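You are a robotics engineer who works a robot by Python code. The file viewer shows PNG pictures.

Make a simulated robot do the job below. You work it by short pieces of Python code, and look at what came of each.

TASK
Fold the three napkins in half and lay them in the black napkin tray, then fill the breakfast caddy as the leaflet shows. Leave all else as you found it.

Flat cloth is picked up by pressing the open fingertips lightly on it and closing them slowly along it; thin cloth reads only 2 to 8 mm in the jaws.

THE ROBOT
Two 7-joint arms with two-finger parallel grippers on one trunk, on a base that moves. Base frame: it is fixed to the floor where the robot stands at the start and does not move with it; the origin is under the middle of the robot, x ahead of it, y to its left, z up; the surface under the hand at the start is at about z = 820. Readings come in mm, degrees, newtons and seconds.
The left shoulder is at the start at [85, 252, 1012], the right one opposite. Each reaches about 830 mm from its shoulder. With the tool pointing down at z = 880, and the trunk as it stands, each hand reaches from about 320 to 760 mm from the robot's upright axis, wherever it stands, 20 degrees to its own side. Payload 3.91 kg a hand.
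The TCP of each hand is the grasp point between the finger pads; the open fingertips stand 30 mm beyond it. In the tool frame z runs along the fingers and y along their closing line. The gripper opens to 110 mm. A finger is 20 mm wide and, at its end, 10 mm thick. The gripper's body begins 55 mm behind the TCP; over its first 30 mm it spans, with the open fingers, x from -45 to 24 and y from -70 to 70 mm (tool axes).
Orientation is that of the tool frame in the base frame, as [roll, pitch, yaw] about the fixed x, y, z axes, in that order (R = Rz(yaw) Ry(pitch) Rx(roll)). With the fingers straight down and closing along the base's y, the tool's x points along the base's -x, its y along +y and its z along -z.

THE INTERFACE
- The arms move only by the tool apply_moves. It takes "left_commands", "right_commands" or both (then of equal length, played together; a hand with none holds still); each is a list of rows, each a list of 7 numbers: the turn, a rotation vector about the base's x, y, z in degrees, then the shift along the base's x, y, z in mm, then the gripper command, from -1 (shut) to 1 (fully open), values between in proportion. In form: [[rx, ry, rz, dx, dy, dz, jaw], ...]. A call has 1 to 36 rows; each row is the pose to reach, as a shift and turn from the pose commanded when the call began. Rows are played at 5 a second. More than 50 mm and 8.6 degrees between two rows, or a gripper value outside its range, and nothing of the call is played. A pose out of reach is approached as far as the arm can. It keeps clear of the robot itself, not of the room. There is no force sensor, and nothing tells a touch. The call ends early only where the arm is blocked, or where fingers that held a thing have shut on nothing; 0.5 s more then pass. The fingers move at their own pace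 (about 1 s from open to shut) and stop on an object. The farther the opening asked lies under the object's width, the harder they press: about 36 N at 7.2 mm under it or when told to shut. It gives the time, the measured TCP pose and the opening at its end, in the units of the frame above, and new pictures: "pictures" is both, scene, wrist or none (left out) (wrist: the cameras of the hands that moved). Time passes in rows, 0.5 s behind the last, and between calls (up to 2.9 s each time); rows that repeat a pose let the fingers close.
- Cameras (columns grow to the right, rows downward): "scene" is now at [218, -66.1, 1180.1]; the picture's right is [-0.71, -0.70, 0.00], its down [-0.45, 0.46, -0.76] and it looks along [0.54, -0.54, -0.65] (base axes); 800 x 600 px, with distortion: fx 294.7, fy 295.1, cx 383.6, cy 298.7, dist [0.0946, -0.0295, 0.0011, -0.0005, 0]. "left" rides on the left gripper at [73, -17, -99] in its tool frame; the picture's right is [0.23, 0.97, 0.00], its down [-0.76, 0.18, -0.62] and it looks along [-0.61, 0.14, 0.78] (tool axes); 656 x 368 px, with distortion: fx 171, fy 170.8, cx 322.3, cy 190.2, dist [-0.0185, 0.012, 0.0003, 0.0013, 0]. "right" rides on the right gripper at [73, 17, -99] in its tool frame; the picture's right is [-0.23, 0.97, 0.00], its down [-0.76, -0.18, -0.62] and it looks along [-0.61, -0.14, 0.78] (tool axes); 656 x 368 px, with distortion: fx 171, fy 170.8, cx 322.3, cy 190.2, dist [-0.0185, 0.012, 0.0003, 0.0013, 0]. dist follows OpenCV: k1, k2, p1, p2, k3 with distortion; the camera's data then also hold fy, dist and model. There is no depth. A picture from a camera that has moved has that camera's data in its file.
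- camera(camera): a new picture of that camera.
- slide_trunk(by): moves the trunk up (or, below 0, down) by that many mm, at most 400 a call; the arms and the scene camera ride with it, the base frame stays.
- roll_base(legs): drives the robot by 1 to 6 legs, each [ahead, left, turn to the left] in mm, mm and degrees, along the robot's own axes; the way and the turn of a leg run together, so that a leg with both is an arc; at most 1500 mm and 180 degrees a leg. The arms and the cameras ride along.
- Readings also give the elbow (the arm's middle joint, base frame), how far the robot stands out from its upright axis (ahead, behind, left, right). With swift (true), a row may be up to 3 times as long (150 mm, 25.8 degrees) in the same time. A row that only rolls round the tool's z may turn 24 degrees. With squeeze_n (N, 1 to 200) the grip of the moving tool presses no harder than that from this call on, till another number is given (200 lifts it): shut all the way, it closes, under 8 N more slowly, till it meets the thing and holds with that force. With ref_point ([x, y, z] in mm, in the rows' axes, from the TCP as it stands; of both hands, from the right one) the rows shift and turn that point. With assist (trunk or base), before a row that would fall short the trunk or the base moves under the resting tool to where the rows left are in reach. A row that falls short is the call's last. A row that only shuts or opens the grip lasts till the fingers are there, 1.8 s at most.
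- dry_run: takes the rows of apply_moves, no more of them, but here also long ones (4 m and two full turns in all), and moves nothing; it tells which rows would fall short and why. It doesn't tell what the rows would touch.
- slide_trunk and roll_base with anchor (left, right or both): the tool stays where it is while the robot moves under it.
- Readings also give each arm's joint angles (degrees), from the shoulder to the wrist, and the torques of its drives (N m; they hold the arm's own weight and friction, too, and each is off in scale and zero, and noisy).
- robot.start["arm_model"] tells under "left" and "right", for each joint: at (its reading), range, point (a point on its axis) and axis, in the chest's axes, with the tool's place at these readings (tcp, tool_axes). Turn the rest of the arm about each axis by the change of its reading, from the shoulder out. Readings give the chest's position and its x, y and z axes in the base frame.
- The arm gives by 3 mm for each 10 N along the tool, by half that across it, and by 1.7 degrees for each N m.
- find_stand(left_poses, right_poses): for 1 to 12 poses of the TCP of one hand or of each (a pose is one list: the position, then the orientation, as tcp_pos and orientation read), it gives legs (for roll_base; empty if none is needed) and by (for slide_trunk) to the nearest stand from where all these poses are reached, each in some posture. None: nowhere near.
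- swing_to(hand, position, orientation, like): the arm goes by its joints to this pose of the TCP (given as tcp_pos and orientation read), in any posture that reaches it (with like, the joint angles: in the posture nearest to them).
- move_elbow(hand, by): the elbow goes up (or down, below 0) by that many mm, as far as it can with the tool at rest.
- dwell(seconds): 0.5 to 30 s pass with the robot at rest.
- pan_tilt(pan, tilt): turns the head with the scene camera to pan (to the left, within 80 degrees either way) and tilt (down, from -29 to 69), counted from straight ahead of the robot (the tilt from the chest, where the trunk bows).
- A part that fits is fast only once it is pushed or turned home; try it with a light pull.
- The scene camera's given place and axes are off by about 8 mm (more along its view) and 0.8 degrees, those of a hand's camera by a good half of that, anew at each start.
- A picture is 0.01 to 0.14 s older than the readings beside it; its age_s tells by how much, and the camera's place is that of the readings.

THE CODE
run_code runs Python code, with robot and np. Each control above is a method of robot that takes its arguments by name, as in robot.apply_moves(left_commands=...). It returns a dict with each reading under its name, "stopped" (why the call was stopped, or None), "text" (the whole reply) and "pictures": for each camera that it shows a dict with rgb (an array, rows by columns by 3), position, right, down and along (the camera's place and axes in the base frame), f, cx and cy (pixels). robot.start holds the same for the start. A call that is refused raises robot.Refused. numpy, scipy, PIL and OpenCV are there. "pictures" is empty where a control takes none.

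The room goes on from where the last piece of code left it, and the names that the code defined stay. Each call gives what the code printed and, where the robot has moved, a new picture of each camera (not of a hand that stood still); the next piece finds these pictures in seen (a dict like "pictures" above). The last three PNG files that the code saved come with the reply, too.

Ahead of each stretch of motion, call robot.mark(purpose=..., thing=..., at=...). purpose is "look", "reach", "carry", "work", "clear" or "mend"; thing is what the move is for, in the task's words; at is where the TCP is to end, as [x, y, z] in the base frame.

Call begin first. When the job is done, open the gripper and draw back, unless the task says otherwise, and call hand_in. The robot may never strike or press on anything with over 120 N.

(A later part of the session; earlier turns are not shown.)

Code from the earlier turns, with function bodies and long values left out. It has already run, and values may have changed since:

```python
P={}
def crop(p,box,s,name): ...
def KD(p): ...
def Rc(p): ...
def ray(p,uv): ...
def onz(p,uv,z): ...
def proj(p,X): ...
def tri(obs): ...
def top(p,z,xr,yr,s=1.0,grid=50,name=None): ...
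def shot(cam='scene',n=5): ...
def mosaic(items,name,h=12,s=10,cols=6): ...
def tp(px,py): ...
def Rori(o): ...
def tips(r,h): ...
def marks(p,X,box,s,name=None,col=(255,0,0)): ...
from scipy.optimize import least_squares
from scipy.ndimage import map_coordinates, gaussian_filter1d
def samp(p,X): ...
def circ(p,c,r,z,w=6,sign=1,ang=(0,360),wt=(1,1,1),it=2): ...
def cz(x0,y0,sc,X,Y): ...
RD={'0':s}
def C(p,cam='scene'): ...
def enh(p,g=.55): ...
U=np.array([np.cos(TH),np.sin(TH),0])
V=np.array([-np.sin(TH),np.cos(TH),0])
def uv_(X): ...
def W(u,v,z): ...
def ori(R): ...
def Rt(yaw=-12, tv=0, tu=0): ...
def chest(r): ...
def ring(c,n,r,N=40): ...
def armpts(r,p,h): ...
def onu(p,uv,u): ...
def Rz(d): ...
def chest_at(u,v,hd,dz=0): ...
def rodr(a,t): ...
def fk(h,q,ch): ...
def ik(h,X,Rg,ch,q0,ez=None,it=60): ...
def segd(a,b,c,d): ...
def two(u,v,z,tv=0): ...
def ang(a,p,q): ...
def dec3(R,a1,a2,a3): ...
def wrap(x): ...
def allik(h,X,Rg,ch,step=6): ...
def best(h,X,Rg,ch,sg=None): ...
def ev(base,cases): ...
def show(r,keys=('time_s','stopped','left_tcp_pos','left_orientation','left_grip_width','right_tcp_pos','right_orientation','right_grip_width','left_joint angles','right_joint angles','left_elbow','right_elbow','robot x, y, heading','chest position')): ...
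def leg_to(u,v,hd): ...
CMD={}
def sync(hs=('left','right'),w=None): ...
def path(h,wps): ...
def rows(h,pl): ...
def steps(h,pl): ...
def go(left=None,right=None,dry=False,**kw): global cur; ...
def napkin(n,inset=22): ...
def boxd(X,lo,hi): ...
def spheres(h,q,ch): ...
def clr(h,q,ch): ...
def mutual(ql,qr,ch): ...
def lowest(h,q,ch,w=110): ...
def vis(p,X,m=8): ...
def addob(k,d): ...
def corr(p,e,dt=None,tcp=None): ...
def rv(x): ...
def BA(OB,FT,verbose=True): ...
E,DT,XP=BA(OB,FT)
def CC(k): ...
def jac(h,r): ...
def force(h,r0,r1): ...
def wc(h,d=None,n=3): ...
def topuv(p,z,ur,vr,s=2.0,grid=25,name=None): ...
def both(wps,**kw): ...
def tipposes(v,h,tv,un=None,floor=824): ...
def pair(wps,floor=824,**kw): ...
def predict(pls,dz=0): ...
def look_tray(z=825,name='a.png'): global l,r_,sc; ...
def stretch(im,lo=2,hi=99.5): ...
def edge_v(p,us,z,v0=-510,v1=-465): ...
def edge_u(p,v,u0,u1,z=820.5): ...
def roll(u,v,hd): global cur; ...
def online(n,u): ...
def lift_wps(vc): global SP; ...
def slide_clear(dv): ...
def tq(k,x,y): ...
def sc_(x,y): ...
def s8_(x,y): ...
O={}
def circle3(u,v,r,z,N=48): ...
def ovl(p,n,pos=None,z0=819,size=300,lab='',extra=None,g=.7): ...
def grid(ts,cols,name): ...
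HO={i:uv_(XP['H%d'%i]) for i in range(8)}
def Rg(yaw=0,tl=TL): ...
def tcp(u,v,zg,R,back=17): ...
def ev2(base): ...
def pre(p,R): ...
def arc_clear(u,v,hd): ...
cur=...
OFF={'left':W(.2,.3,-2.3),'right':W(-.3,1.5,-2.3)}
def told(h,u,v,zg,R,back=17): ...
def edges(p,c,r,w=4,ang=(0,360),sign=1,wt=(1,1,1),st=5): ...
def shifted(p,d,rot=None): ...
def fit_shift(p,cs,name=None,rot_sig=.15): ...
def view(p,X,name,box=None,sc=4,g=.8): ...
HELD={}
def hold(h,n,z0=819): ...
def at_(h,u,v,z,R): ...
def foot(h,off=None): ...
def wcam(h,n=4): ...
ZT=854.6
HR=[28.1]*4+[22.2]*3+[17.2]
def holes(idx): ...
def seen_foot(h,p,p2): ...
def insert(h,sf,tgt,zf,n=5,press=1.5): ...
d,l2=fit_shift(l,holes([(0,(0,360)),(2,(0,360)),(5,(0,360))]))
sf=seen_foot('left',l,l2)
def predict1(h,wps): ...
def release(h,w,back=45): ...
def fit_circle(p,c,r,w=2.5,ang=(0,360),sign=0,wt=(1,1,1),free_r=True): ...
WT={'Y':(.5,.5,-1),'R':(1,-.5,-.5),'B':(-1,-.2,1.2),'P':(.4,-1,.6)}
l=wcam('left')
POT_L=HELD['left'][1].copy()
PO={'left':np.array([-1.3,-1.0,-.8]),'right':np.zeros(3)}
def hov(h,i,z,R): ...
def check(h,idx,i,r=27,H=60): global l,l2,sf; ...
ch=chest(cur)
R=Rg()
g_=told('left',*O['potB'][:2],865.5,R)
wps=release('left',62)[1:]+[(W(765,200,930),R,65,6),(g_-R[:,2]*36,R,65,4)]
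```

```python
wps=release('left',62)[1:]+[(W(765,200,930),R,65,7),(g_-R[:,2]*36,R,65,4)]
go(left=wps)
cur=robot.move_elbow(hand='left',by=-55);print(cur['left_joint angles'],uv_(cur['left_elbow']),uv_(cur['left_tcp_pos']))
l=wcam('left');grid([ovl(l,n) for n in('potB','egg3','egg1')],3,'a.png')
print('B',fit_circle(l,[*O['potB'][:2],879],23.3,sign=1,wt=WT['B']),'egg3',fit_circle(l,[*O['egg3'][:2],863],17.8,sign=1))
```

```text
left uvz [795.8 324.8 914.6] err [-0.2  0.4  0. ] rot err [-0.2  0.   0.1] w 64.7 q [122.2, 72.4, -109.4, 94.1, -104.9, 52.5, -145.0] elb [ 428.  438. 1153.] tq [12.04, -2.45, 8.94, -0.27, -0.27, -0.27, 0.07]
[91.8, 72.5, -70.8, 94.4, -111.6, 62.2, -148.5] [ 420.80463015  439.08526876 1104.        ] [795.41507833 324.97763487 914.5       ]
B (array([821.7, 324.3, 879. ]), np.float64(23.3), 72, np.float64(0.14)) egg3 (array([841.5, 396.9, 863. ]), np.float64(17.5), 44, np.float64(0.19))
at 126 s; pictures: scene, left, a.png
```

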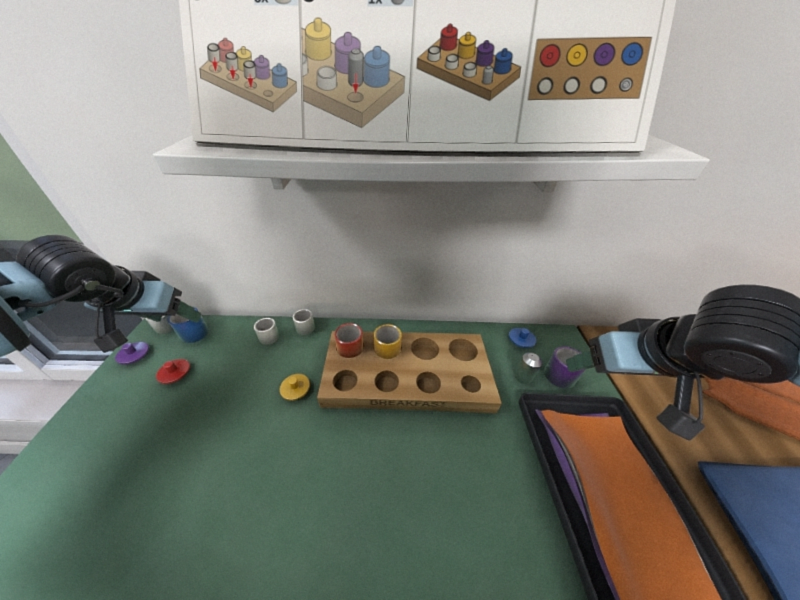

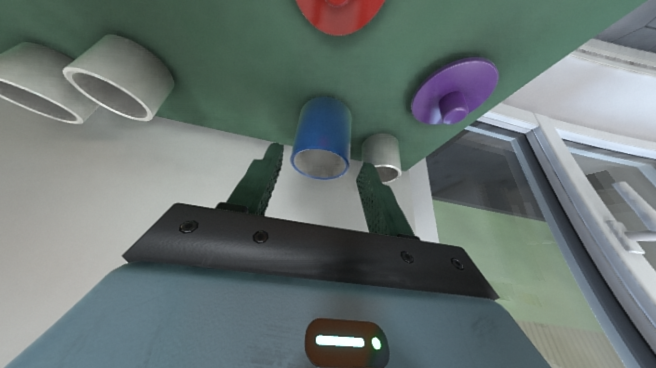

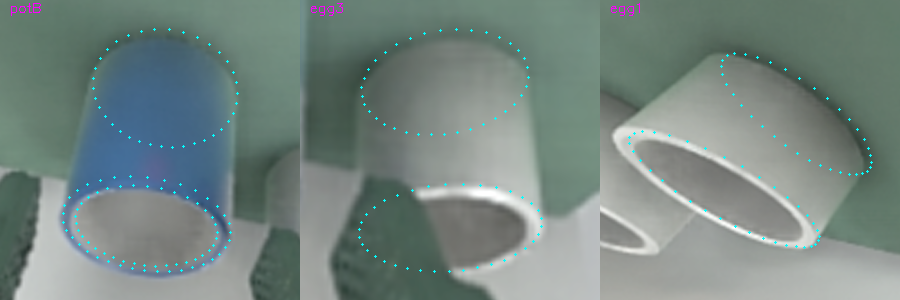

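```python
g_=told('left',821.5,324.3,865.3,R)
go(left=[(g_,R,65,3)]);go(left=[(None,None,0,1)],squeeze_n=25)
HELD['left']=('potB',POT_L.copy());f=foot('left')
l=wcam('left');print(f.round(1),'B',fit_circle(l,[*f[:2],f[2]+60],23.3,sign=1,wt=WT['B']))
view(l,np.vstack([circle3(*f[:2],27,f[2]+z) for z in(2,60)]),'a.png')
R2=Rg(-12)
wps=[(at_('left',818,324,845,R),R,0,2),(at_('left',770,290,868,R),R,0,3),(at_('left',692,100,868,R),R,0,6),(at_('left',688,-160,868,R2),R2,0,7),(at_('left',722,-245,866,R2),R2,0,3),(hov('left',3,861,R2),R2,0,3)]
predict1('left',wps);go(left=wps,dry=True);
```

```text
left uvz [814.  324.3 882.6] err [ 0.6  0.3 -0. ] rot err [0.  0.  0.1] w 64.7 q [89.7, 68.6, -71.7, 88.5, -112.8, 58.6, -150.0] elb [ 437.  428. 1090.] tq [12.11, 5.63, 8.97, 1.49, -0.23, -0.4, 0.13]
left uvz [813.7 324.1 882.7] err [0.4 0.1 0.1] rot err [-0.  -0.1  0.1] w 53.5 q [89.7, 68.6, -71.7, 88.5, -112.9, 58.6, -149.9] elb [ 437.  428. 1090.] tq [12.24, 5.21, 8.85, 1.21, -0.17, -0.3, 0.11]
[822.2 324.8 819.3] B (array([822.6, 324.8, 879.3]), np.float64(23.3), 67, np.float64(0.2))
[52, 55, 65, 84, 103, 118, 131, 113, 100, 95, 96, 97, 97, 98, 95, 92, 90, 88, 86, 83, 80, 78, 77, 76] mutual 47 (np.float64(38.9), np.float64(1.7))
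{'left': (24, (np.float64(38.9), np.float64(1.7)))}
every row is in reach
at 127 s; pictures: scene, left, a.png
```

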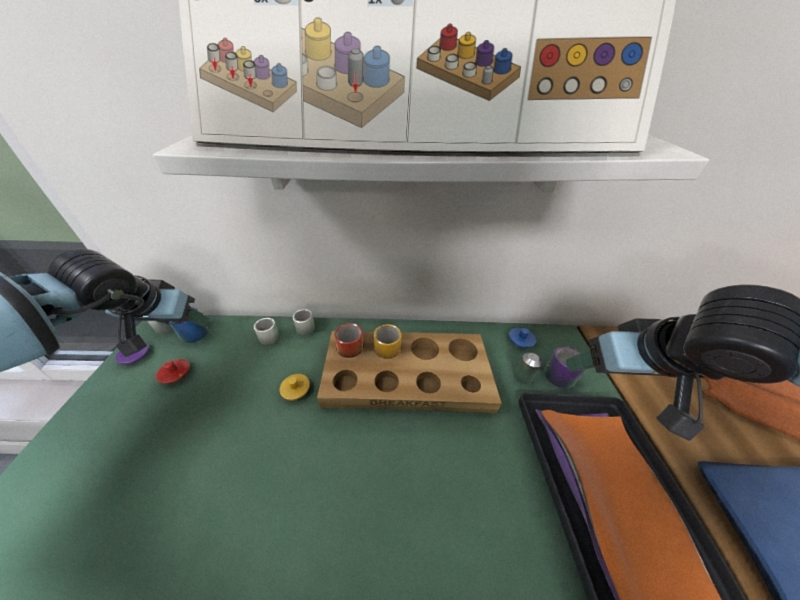

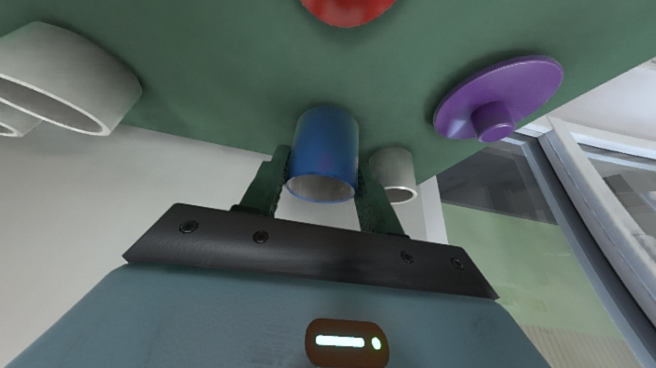

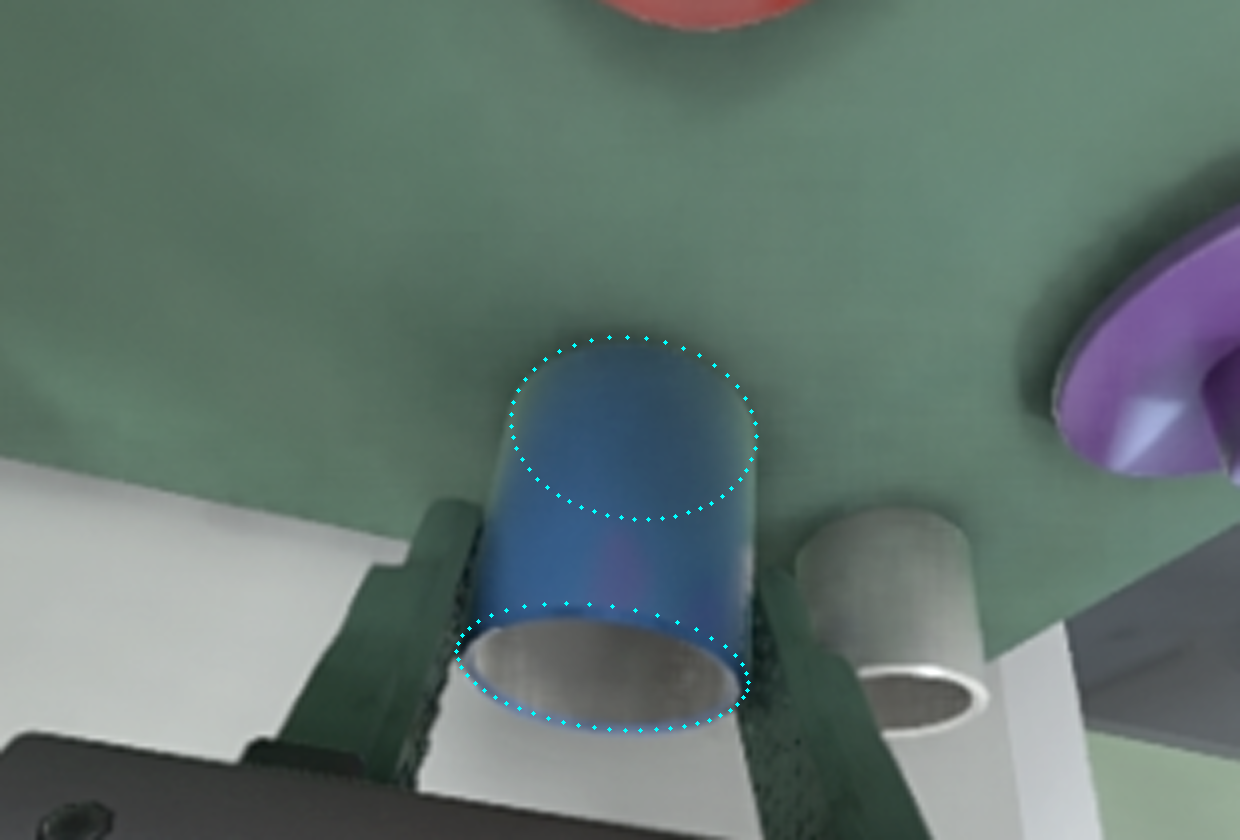

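```python
HELD['left']=('potB',POT_L+Rg().T@W(.3,0,0))
robot.mark(purpose='carry',thing='blue pot',at=hov('left',3,834.5,R2).round().tolist())
go(left=wps);print(clr('left',cur['left_joint angles'],chest(cur)))
check('left',[(3,(110,250)),(2,(0,360)),(6,(0,360)),(7,(0,360)),(5,(0,360))],3)
```

```text
left uvz [ 758.  -253.5  925.5] err [-0.2  0.3  0.3] rot err [ 0.1 -0.   0.1] w 53.5 q [101.6, -3.8, -79.2, 70.2, -133.0, 84.5, -113.8] elb [ 580.   59. 1071.] tq [17.5, -2.55, 7.48, 2.17, -0.57, -0.26, 0.08]
{'shelf': 72, 'brL': 150, 'brR': 114, 'wall': 97}
shift [-2.9 -0.3 -0.9] rot [-0.34 -0.17  0.01] n [28, 72, 37, 37, 21] med 0.17
seen foot [ 764.1 -255.4  861.7] off hole [-1.   0.5]
at 133 s; pictures: scene, left, a.png
```

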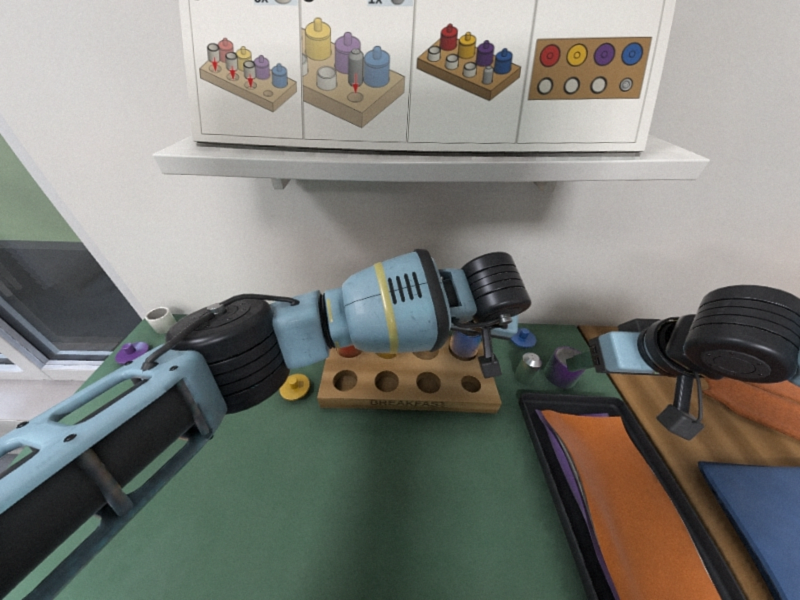

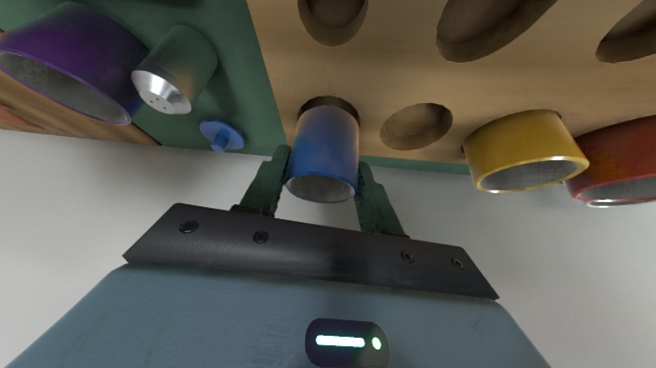

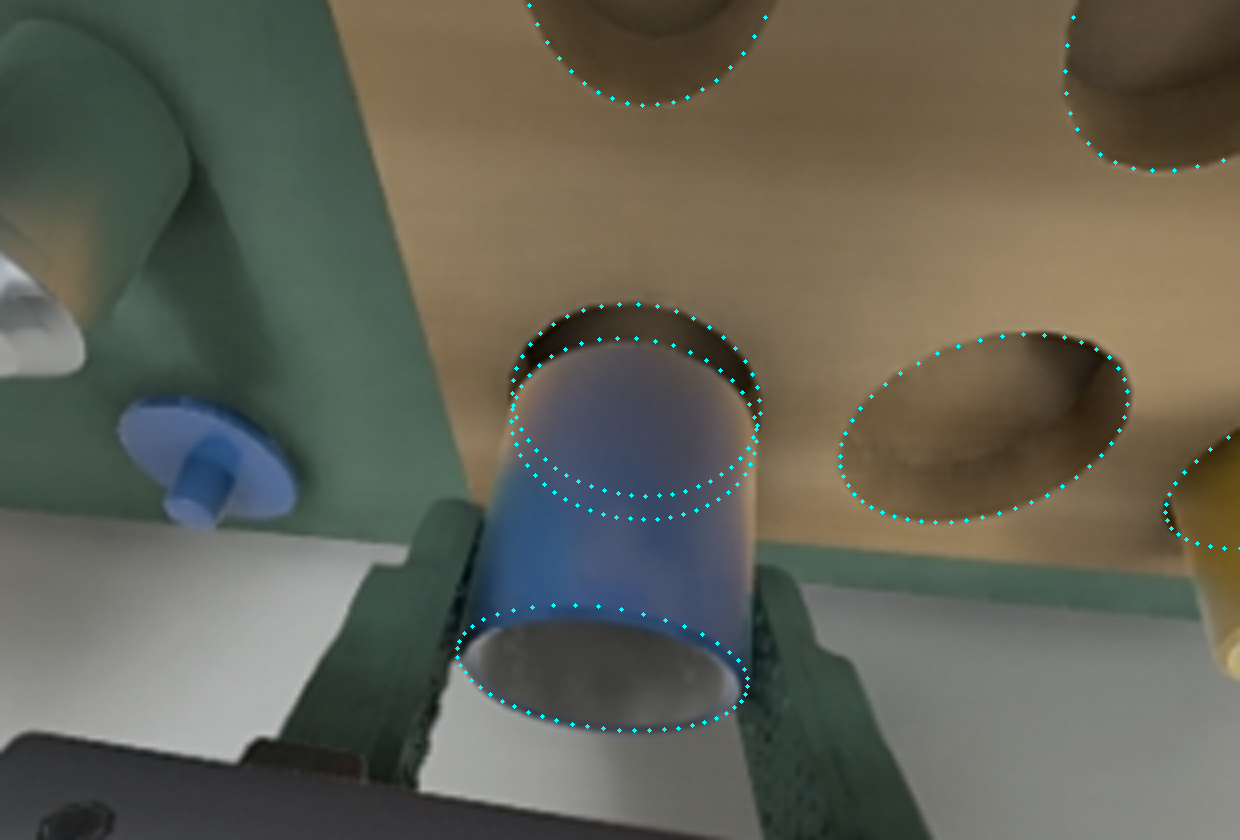

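```python
lH3=l2
z=insert('left',sf,HO[3],834.5,n=4)
print('potP from left',fit_circle(lH3,[*O['potP'][:2],879],23.3,sign=1,wt=WT['P']))
rr=corr(P['ra'],E['right'],np.r_[OFF['right'],DT['5','right'][3:]],np.array(RD['a']['right_tcp_pos']))
d,rr2=fit_shift(rr,holes([(3,(0,360)),(2,(0,360)),(7,(0,360))]))
for p in(rr,rr2,CC('se'),CC('s6')): print('potP',fit_circle(p,[*O['potP'][:2],879],23.3,w=4,sign=1,wt=WT['P']))
grid([ovl(p,n) for p in(lH3,rr2,CC('se')) for n in('potP','shk','lidB')],3,'a.png')
```

```text
left uvz [ 759.2 -253.7  898.3] err [0.3 0.3 1.5] rot err [ 0.1 -0.   0.2] w 53.5 q [99.6, -3.9, -81.0, 68.7, -134.5, 81.7, -113.3] elb [ 577.   58. 1059.] tq [16.14, -2.28, 6.9, 2.7, -0.33, -0.4, 0.1]
foot z 834.5 force [ 1.5 -0.7  1.6]
potP from left (array([ 735.2, -442.3,  879. ]), np.float64(23.3), 5, np.float64(0.04))
shift [-2.3 -0.5 -4.5] rot [-0.07 -0.21 -0.  ] n [72, 72, 65] med 0.16
potP (array([ 740.2, -437.7,  879. ]), np.float64(23.8), 38, np.float64(0.14))
potP (array([ 732.3, -437.9,  879. ]), np.float64(22.9), 38, np.float64(0.17))
potP (array([ 734.4, -437.1,  879. ]), np.float64(20.8), 20, np.float64(0.17))
potP (array([ 734.5, -439.1,  879. ]), np.float64(22.1), 20, np.float64(0.14))
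at 134 s; pictures: scene, left, a.png
```

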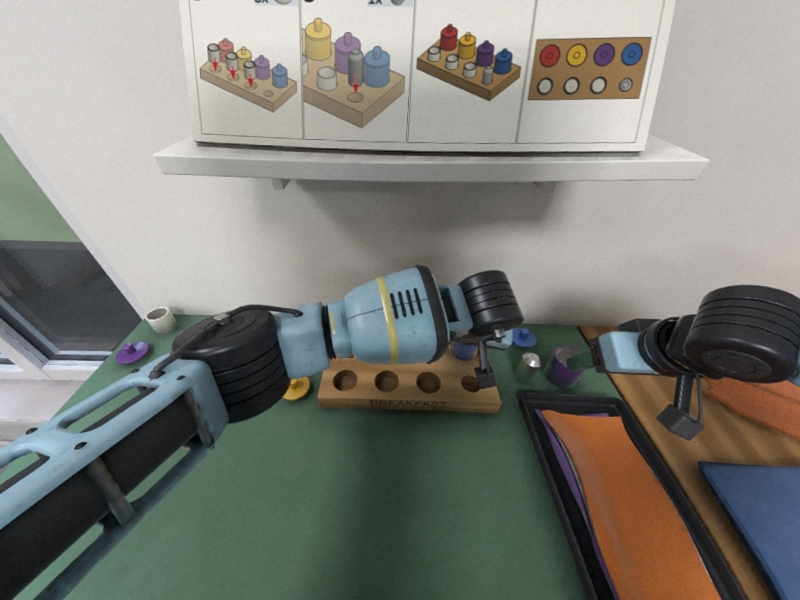

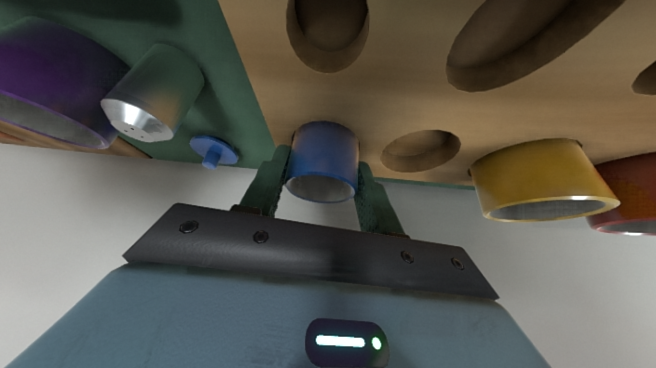

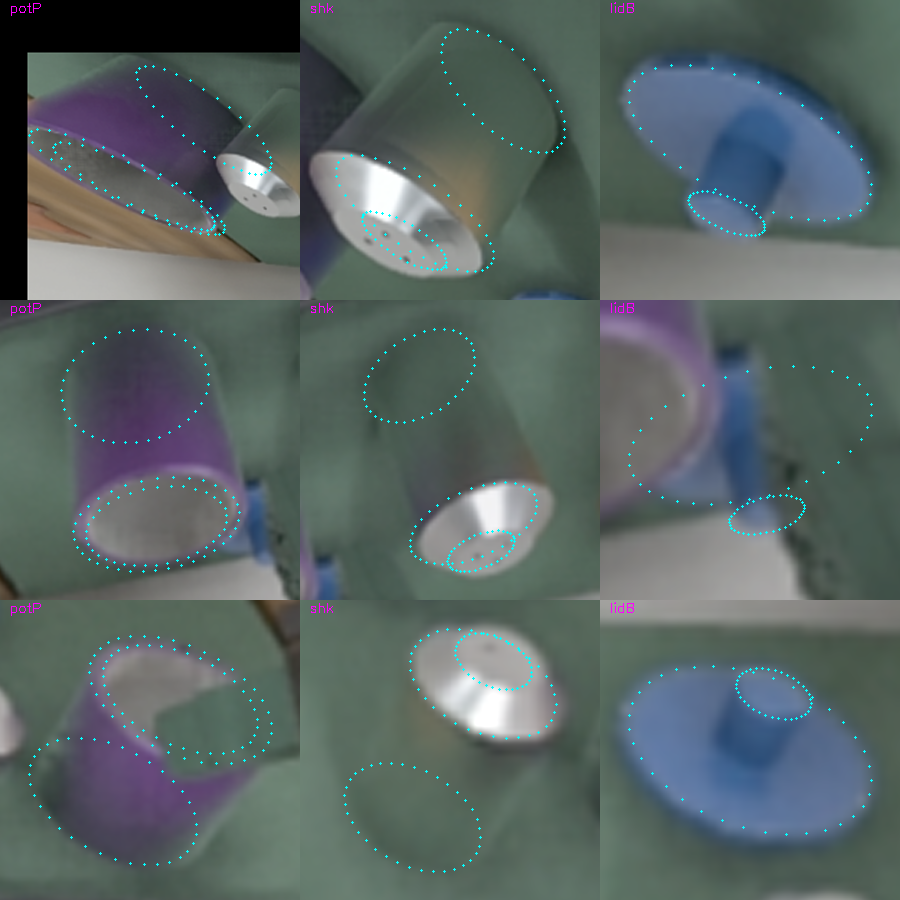

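```python
OFF['right']=W(-2.6,1.0,-6.3);O['potP'][:2]=(735,-438.7)
R=Rg()
def lidpose(h,n,R): return told(h,*O[n][:2],843,R,back=25)
gL=lidpose('left','lidY',R);gR=told('right',*O['potP'][:2],865.5,R)
robot.mark(purpose='clear',thing='blue pot',at=(CMD['left'][0]-R2[:,2]*45).round().tolist())
go(left=[(np.array(cur['left_tcp_pos']),None,62,1)])
Lw=release('left',62)[1:]+[(W(690,-140,938),R,50,4),(W(668,20,922),R,36,5),(gL-R[:,2]*32,R,32,3)]
Rw=[(None,None,66,7),(gR-R[:,2]*34,R,66,8)]
if predict1('left',Lw)>15:
    robot.mark(purpose='reach',thing='purple pot',at=gR.round().tolist())
    go(Lw,Rw)
    r_=wcam('right');l=wcam('left')
    d,rr2=fit_shift(r_,holes([(7,(0,360))]))
    print('potP',fit_circle(r_,[*O['potP'][:2],879],23.3,w=3,sign=1,wt=WT['P']))
    grid([ovl(r_,'potP'),ovl(r_,'shk'),ovl(l,'lidY')],3,'a.png')
```

```text
left uvz [ 759.1 -253.7  898.2] err [-0.1 -0.  -0.1] rot err [ 0.  -0.1  0.2] w 61.6 q [99.6, -3.9, -81.1, 68.8, -134.5, 81.7, -113.3] elb [ 577.   58. 1059.] tq [17.62, -2.95, 7.56, 2.1, -0.26, -0.26, 0.02]
[79, 68, 64, 66, 69, 73, 76, 79, 85, 92, 100, 110, 120, 129, 140] mutual 50 (np.float64(37.4), np.float64(3.0))
left uvz [659.6  67.3 895.9] err [ 0.2 -0.4  0.3] rot err [-0.  -0.1  0.1] w 31.4 q [93.1, 52.9, -80.8, 130.4, -134.2, 88.2, -97.3] elb [ 501.  368. 1062.] tq [11.2, 2.52, 7.84, 2.31, -0.28, 0.01, 0.09]
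right uvz [ 713.8 -439.4  916.7] err [ 0.1  0.3 -0.1] rot err [ 0.1 -0.   0. ] w 66.4 q [123.1, 54.5, -109.7, 107.5, 66.3, -57.4, 55.5] elb [ 396. -632. 1162.] tq [13.41, 0.67, 6.96, -0.86, -0.31, 0.4, -0.12]
shift [-0.5 -0.8  0.2] rot [ 0. -0.  0.] n [30] med 0.09
potP (array([ 731.7, -437.5,  879. ]), np.float64(22.8), 34, np.float64(0.14))
at 138 s; pictures: scene, right, left, a.png
```

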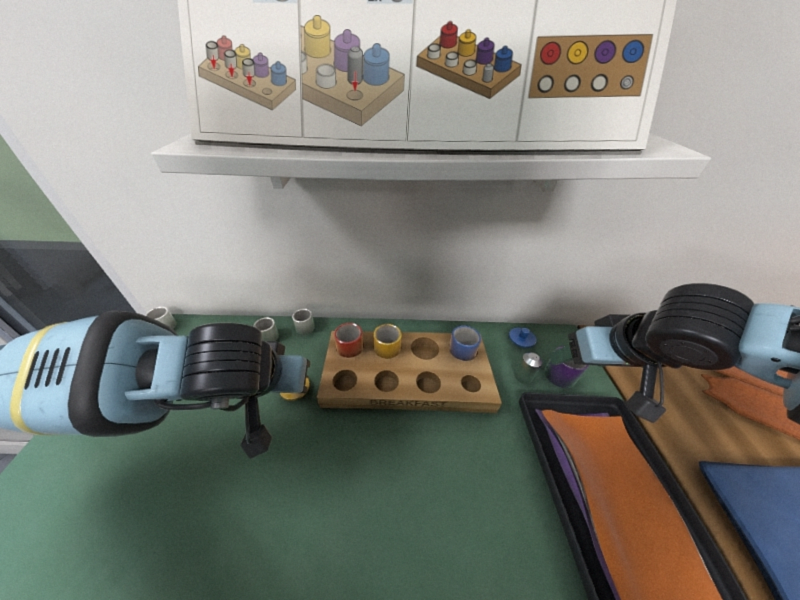

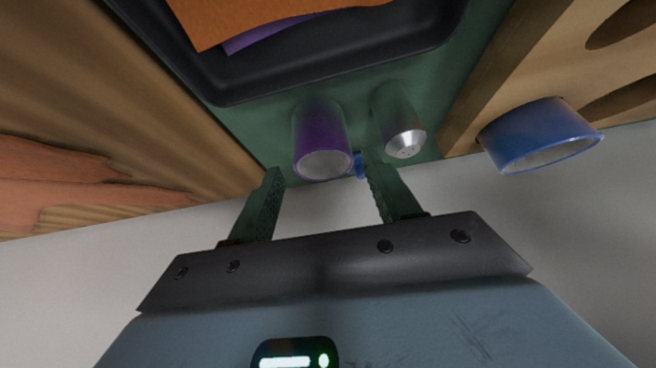

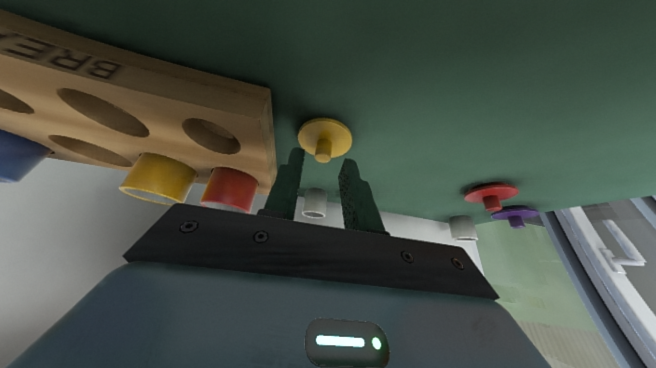

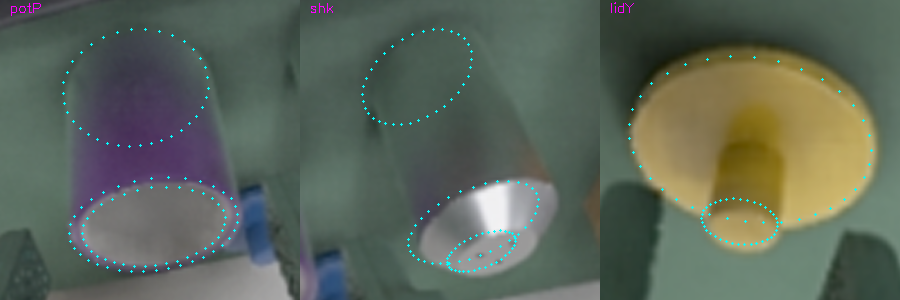

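```python
O['potP'][:2]=(733.3,-437.6)
gR=told('right',*O['potP'][:2],865.5,R)
go(right=[(gR-R[:,2]*22,R,63,1),(gR,R,63,3)]);go(right=[(None,None,0,1)],squeeze_n=25)
hold('right','potP');f=foot('right');print(HELD['right'],POT_L)
r_=wcam('right',8);print(f.round(1),'P',fit_circle(r_,[*f[:2],f[2]+60],23.3,w=3,sign=1,wt=(.4,-1.2,.5)))
view(r_,np.vstack([circle3(*f[:2],27,f[2]+z) for z in(2,60)]),'a.png',box=(240,80,400,215),sc=7,g=.6)
```

```text
right uvz [ 728.5 -438.4  886.3] err [ 0.6  0.2 -0.5] rot err [0.1 0.1 0. ] w 63.3 q [119.6, 51.3, -111.1, 102.5, 64.3, -53.5, 55.8] elb [ 410. -622. 1151.] tq [13.95, 1.09, 6.92, -0.71, -0.32, 0.39, -0.16]
right uvz [ 727.7 -438.5  886.5] err [-0.3  0.1 -0.3] rot err [ 0.1 -0.   0. ] w 53.2 q [119.5, 51.5, -111.0, 102.7, 64.2, -53.6, 55.9] elb [ 410. -622. 1151.] tq [14.02, 1.18, 6.87, -0.49, -0.3, 0.44, -0.13]
('potP', array([21.46390965, -0.20981299, 57.90044589])) [21.47830061  0.41294091 57.7638019 ]
[ 733.3 -437.6  819. ] P (array([ 734.5, -437.6,  879. ]), np.float64(25.3), 32, np.float64(0.15))
at 140 s; pictures: scene, right, a.png
```

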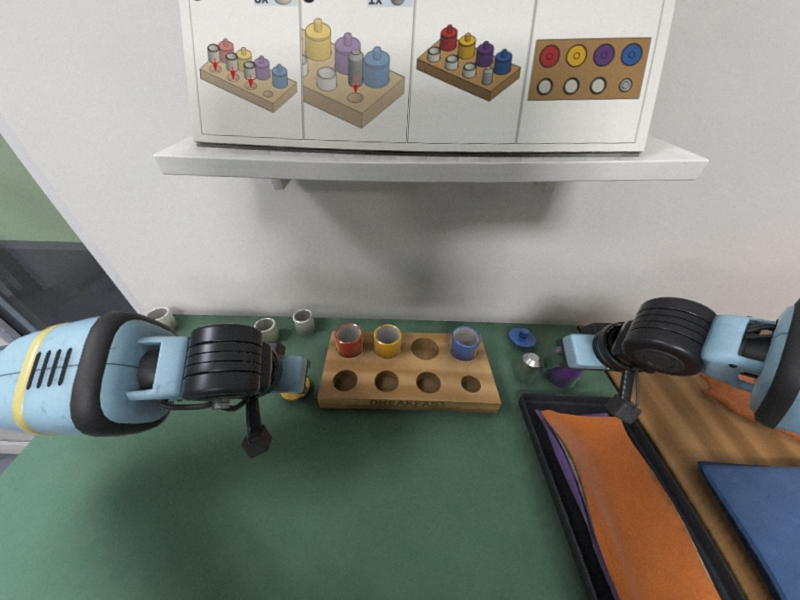

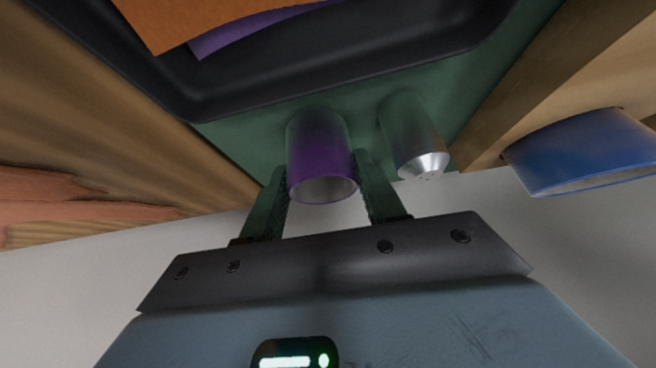

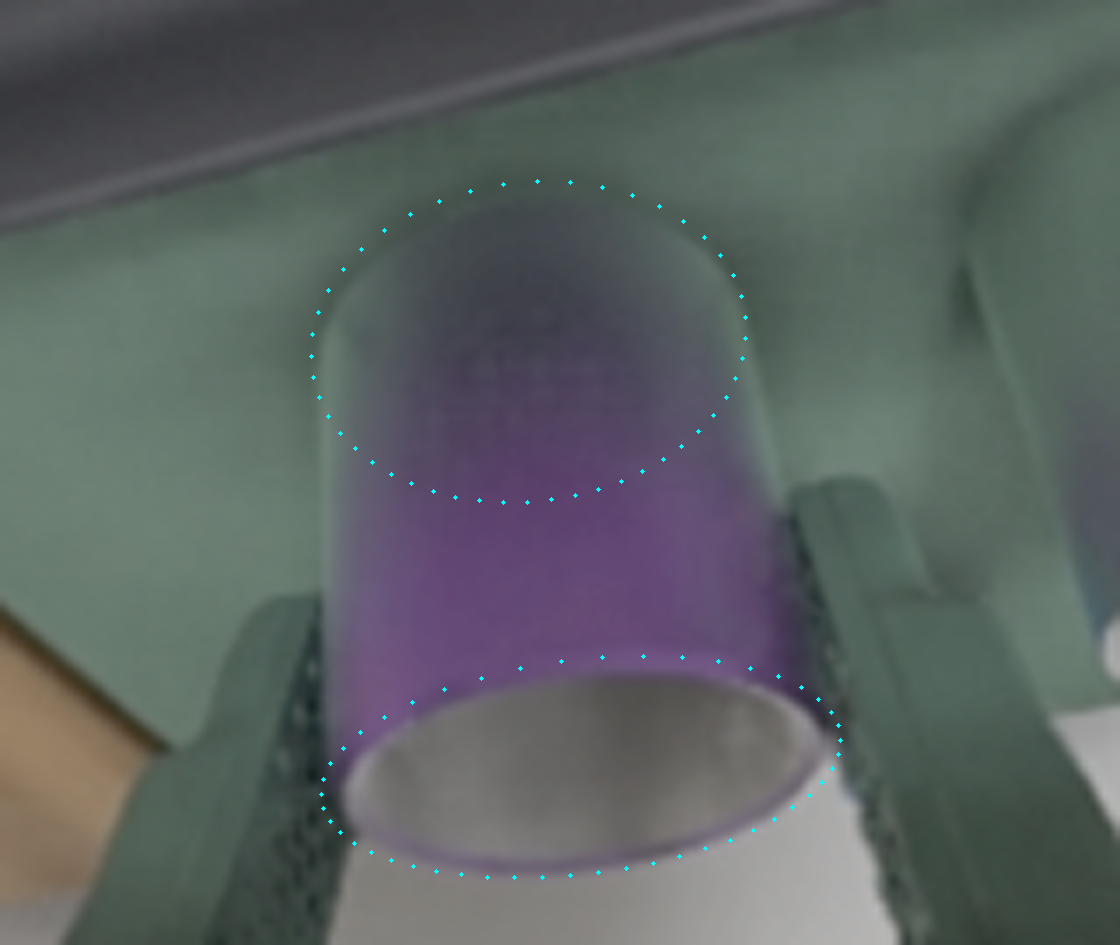

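```python
R=Rg()
wps=[(at_('right',731,-438,848,R),R,0,2),(at_('right',702,-424,884,R),R,0,2),(at_('right',690,-340,890,R),R,0,3),(at_('right',700,-205,882,R),R,0,4),(at_('right',738,-180,874,R),R,0,2),(hov('right',2,863,R),R,0,3)]
c=predict1('right',wps);go(right=wps,dry=True)
if c>15:
    robot.mark(purpose='carry',thing='purple pot',at=hov('right',2,834.5,R).round().tolist())
    go(right=wps);print(clr('right',cur['right_joint angles'],chest(cur)))
    check('right',[(2,(110,250)),(1,(140,220)),(3,(140,220)),(6,(0,360)),(7,(0,360)),(5,(0,360))],2)
```

```text
[118, 104, 88, 79, 75, 74, 75, 69, 55, 47, 42, 34, 27, 26, 26, 28] mutual 108 (np.float64(39.2), np.float64(0.0))
{'right': (16, (np.float64(39.2), np.float64(0.0)))}
every row is in reach
right uvz [ 759.6 -181.4  930. ] err [ 0.3 -0.7 -0.5] rot err [0.1 0.2 0. ] w 52.9 q [120.1, 14.7, -103.8, 90.0, 66.6, -68.5, 76.1] elb [ 530. -449. 1163.] tq [17.13, 1.49, 6.92, -1.17, -0.5, 0.3, -0.12]
{'shelf': 35, 'brL': 207, 'brR': 113, 'wall': 104}
shift [-0.6 -2.6  1.5] rot [-0.01 -0.57  0.27] n [28, 16, 16, 35, 57, 5] med 0.16
seen foot [ 765.6 -182.4  865.1] off hole [ 0.6 -2.5]
at 144 s; pictures: scene, right, a.png
```

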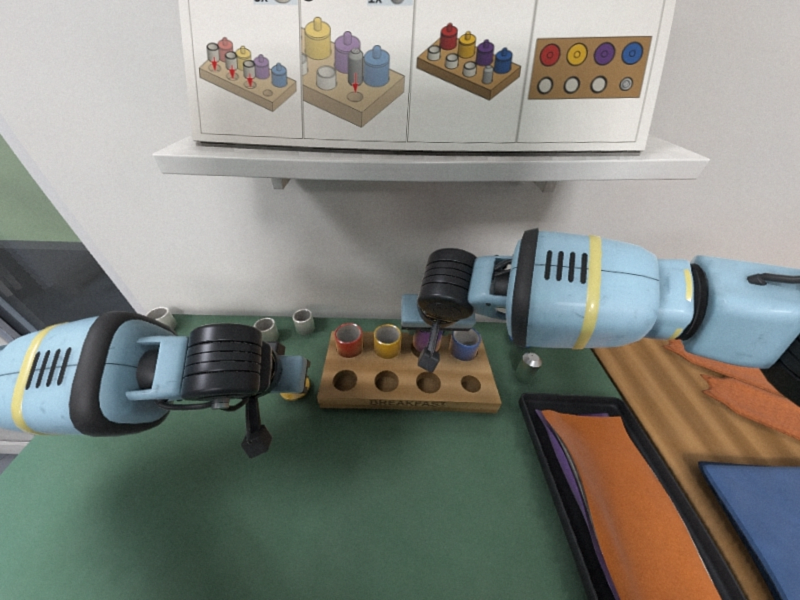

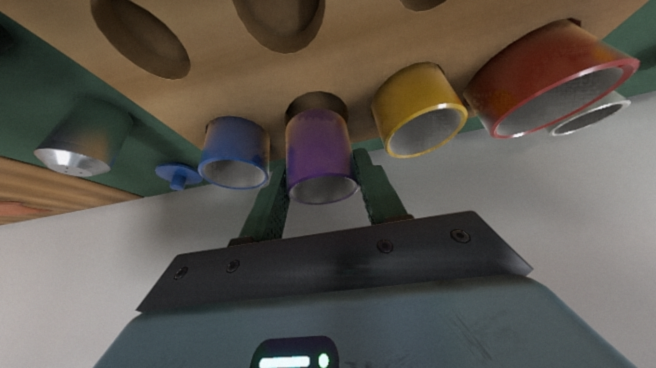

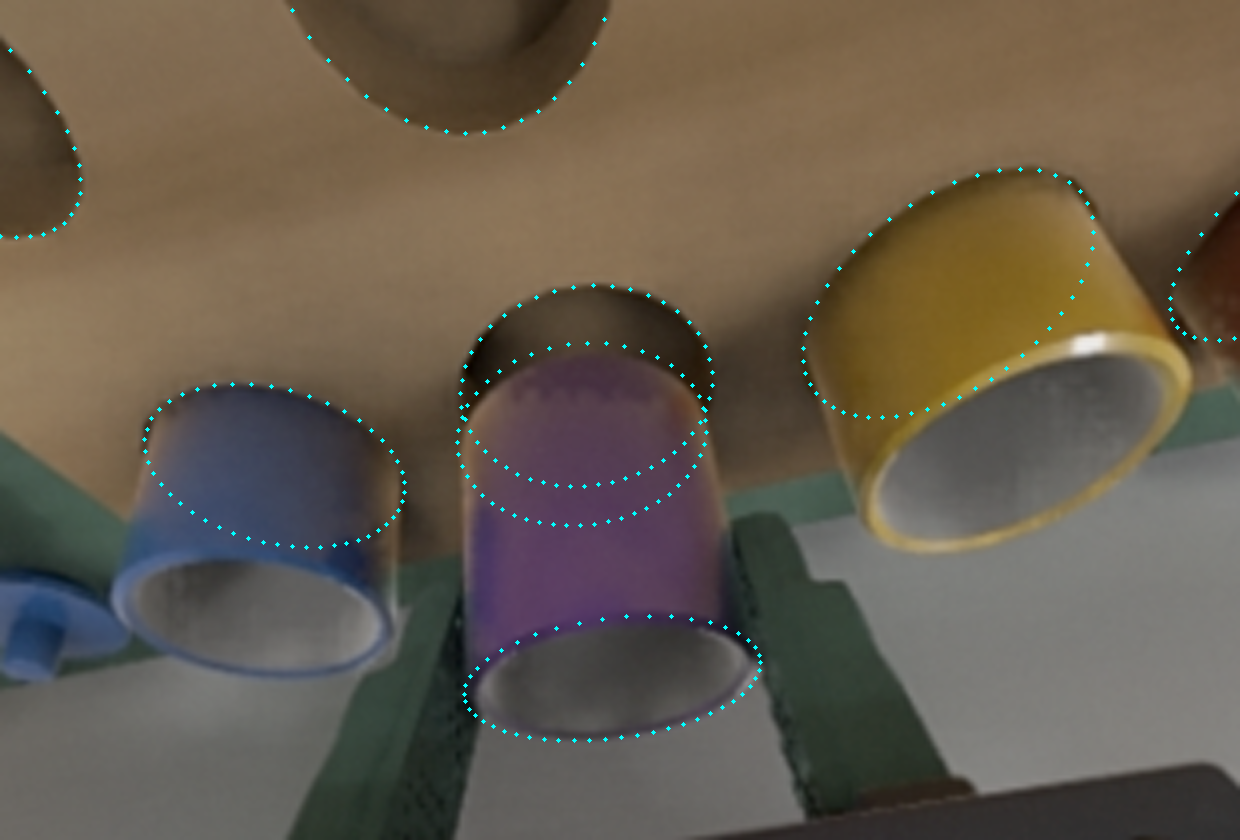

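```python
def sil(p,c,r,z0,z1,side,n=10):
    cam=uv_(p['position']);d=np.array(c[:2])-cam[:2];L=np.linalg.norm(d);a=np.arctan2(d[1],d[0])+side*(np.pi/2+np.arcsin(r/L))
    return np.array([W(c[0]+r*np.cos(a),c[1]+r*np.sin(a),z) for z in np.linspace(z0,z1,n)]),np.cos(a)*U+np.sin(a)*V
def arc(c,r,z,a0,a1,n):
    a=np.radians(np.linspace(a0,a1,n));D=np.cos(a)[:,None]*U+np.sin(a)[:,None]*V;return W(c[0],c[1],z)+r*D,D
def fit_feat(p,x0,feats,verbose=True,prior=None):
    """feats(x) -> list of (points, outward dirs, weight); finds strongest edge across each"""
    x=np.array(x0,float)
    for w in(4,2):
        obs=[]
        for X,D,wt in feats(x):
            D=np.broadcast_to(D,X.shape);q=proj(p,X);tg=np.gradient(q,axis=0);nn=np.c_[tg[:,1],-tg[:,0]];nn/=np.linalg.norm(nn,axis=1)[:,None]
            ts=np.arange(-w,w+.01,.1);im=p['rgb'].astype(float);o=[]
            for a,b in zip(q,nn):
                pts=a+ts[:,None]*b;v=np.stack([map_coordinates(im[...,c],[pts[:,1],pts[:,0]],order=1,mode='nearest') for c in range(3)],-1)
                g=np.linalg.norm(gaussian_filter1d(v,5,axis=0,order=1,mode='nearest'),axis=1)*np.exp(-(ts/w)**2);o.append(pts[g.argmax()])
            obs.append((np.array(o),nn))
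        def f(x): return np.concatenate([((proj(p,X)-o)*nn).sum(1)*wt for (X,D,wt),(o,nn) in zip(feats(x),obs)]+([] if prior is None else [prior(x)]))
        s_=least_squares(f,x,loss='cauchy',f_scale=.3);x=s_.x
    return x,round(float(np.median(np.abs(s_.fun))),2)
def potf(p):
    def feats(x):
        return [(*arc(x,23.25,x[2]+60,130,230,20),1),(*arc(x,27,x[2]+2.5,125,235,20),1),(*sil(p,x,27,x[2]+8,x[2]+30,1),1),(*sil(p,x,27,x[2]+8,x[2]+30,-1),1),(*arc(x,23.25,x[2]+60,-100,100,30),.5)]
    return feats
print('blue (left hand)',fit_feat(lH3,[764.1,-255.4,861.7],potf(lH3)))
x,e=fit_feat(l2,sf+[1.5,0,0],potf(l2));print('purple',x,e,'was',sf)
view(l2,np.vstack([X for X,_,_ in potf(l2)(x)]),'a.png',box=(240,80,400,215),sc=7,g=.6)
```

```text
blue (left hand) (array([ 764.49235444, -255.13791778,  861.89227365]), 0.18)
purple [ 767.36673382 -182.20896304  865.40534349] 0.21 was [ 765.63126244 -182.35472225  865.09799227]
at 144 s; pictures: a.png
```

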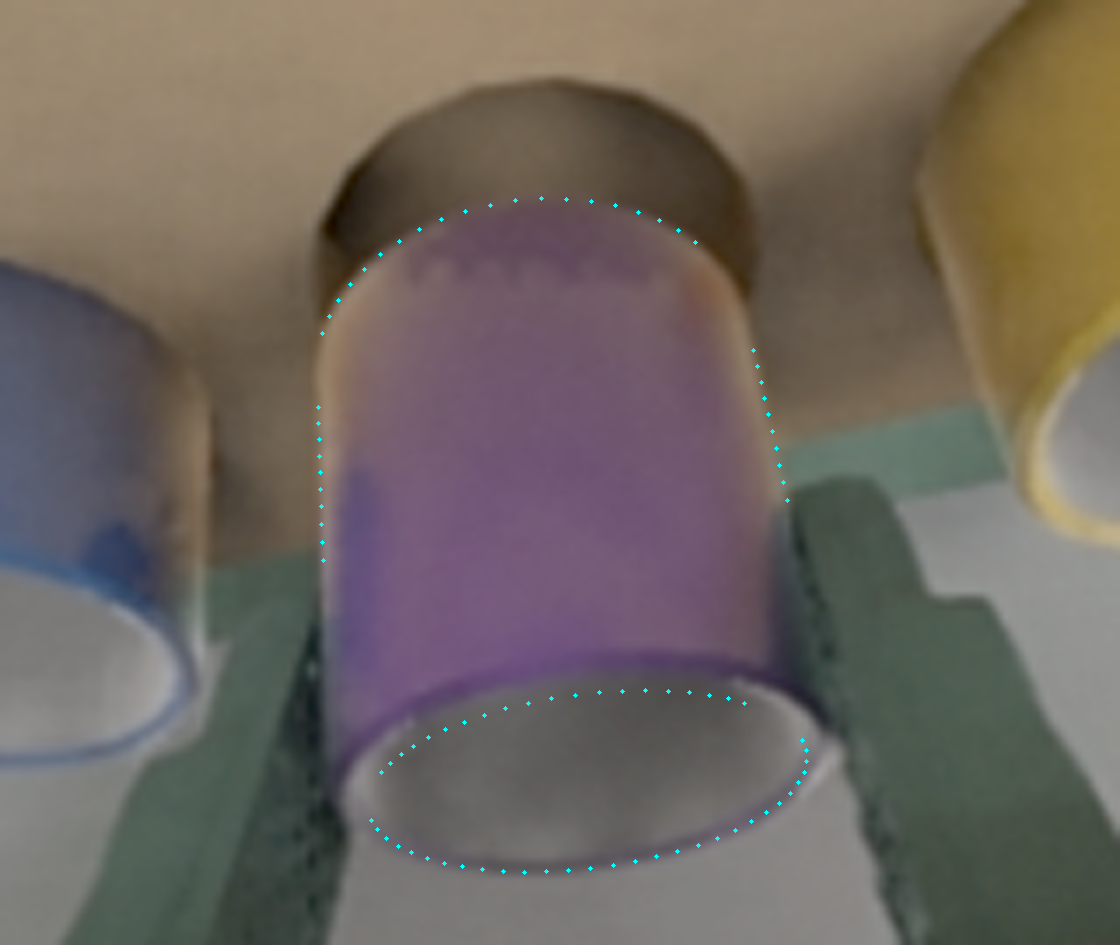

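```python
rH2=l2
lw=wcam('left',8);d,lw2=fit_shift(lw,holes([(4,(0,360)),(5,(0,360)),(6,(0,360)),(2,(100,200))]))
X=np.vstack([circle3(*HO[j][:2],HR[j],ZT) for j in range(8)]+[circle3(*x[:2],27,x[2]+z) for z in(2.5,60)])
view(lw2,X,'a.png',box=(0,80,200,230),sc=7,g=.7)
sc=C(shot(n=8));view(sc,X,'b.png',box=(370,310,490,400),sc=10,g=.6)
```

```text
shift [-0.6 -0.8 -0.4] rot [-0.    0.09  0.03] n [72, 72, 21, 20] med 0.16
at 144 s; pictures: a.png, b.png
```

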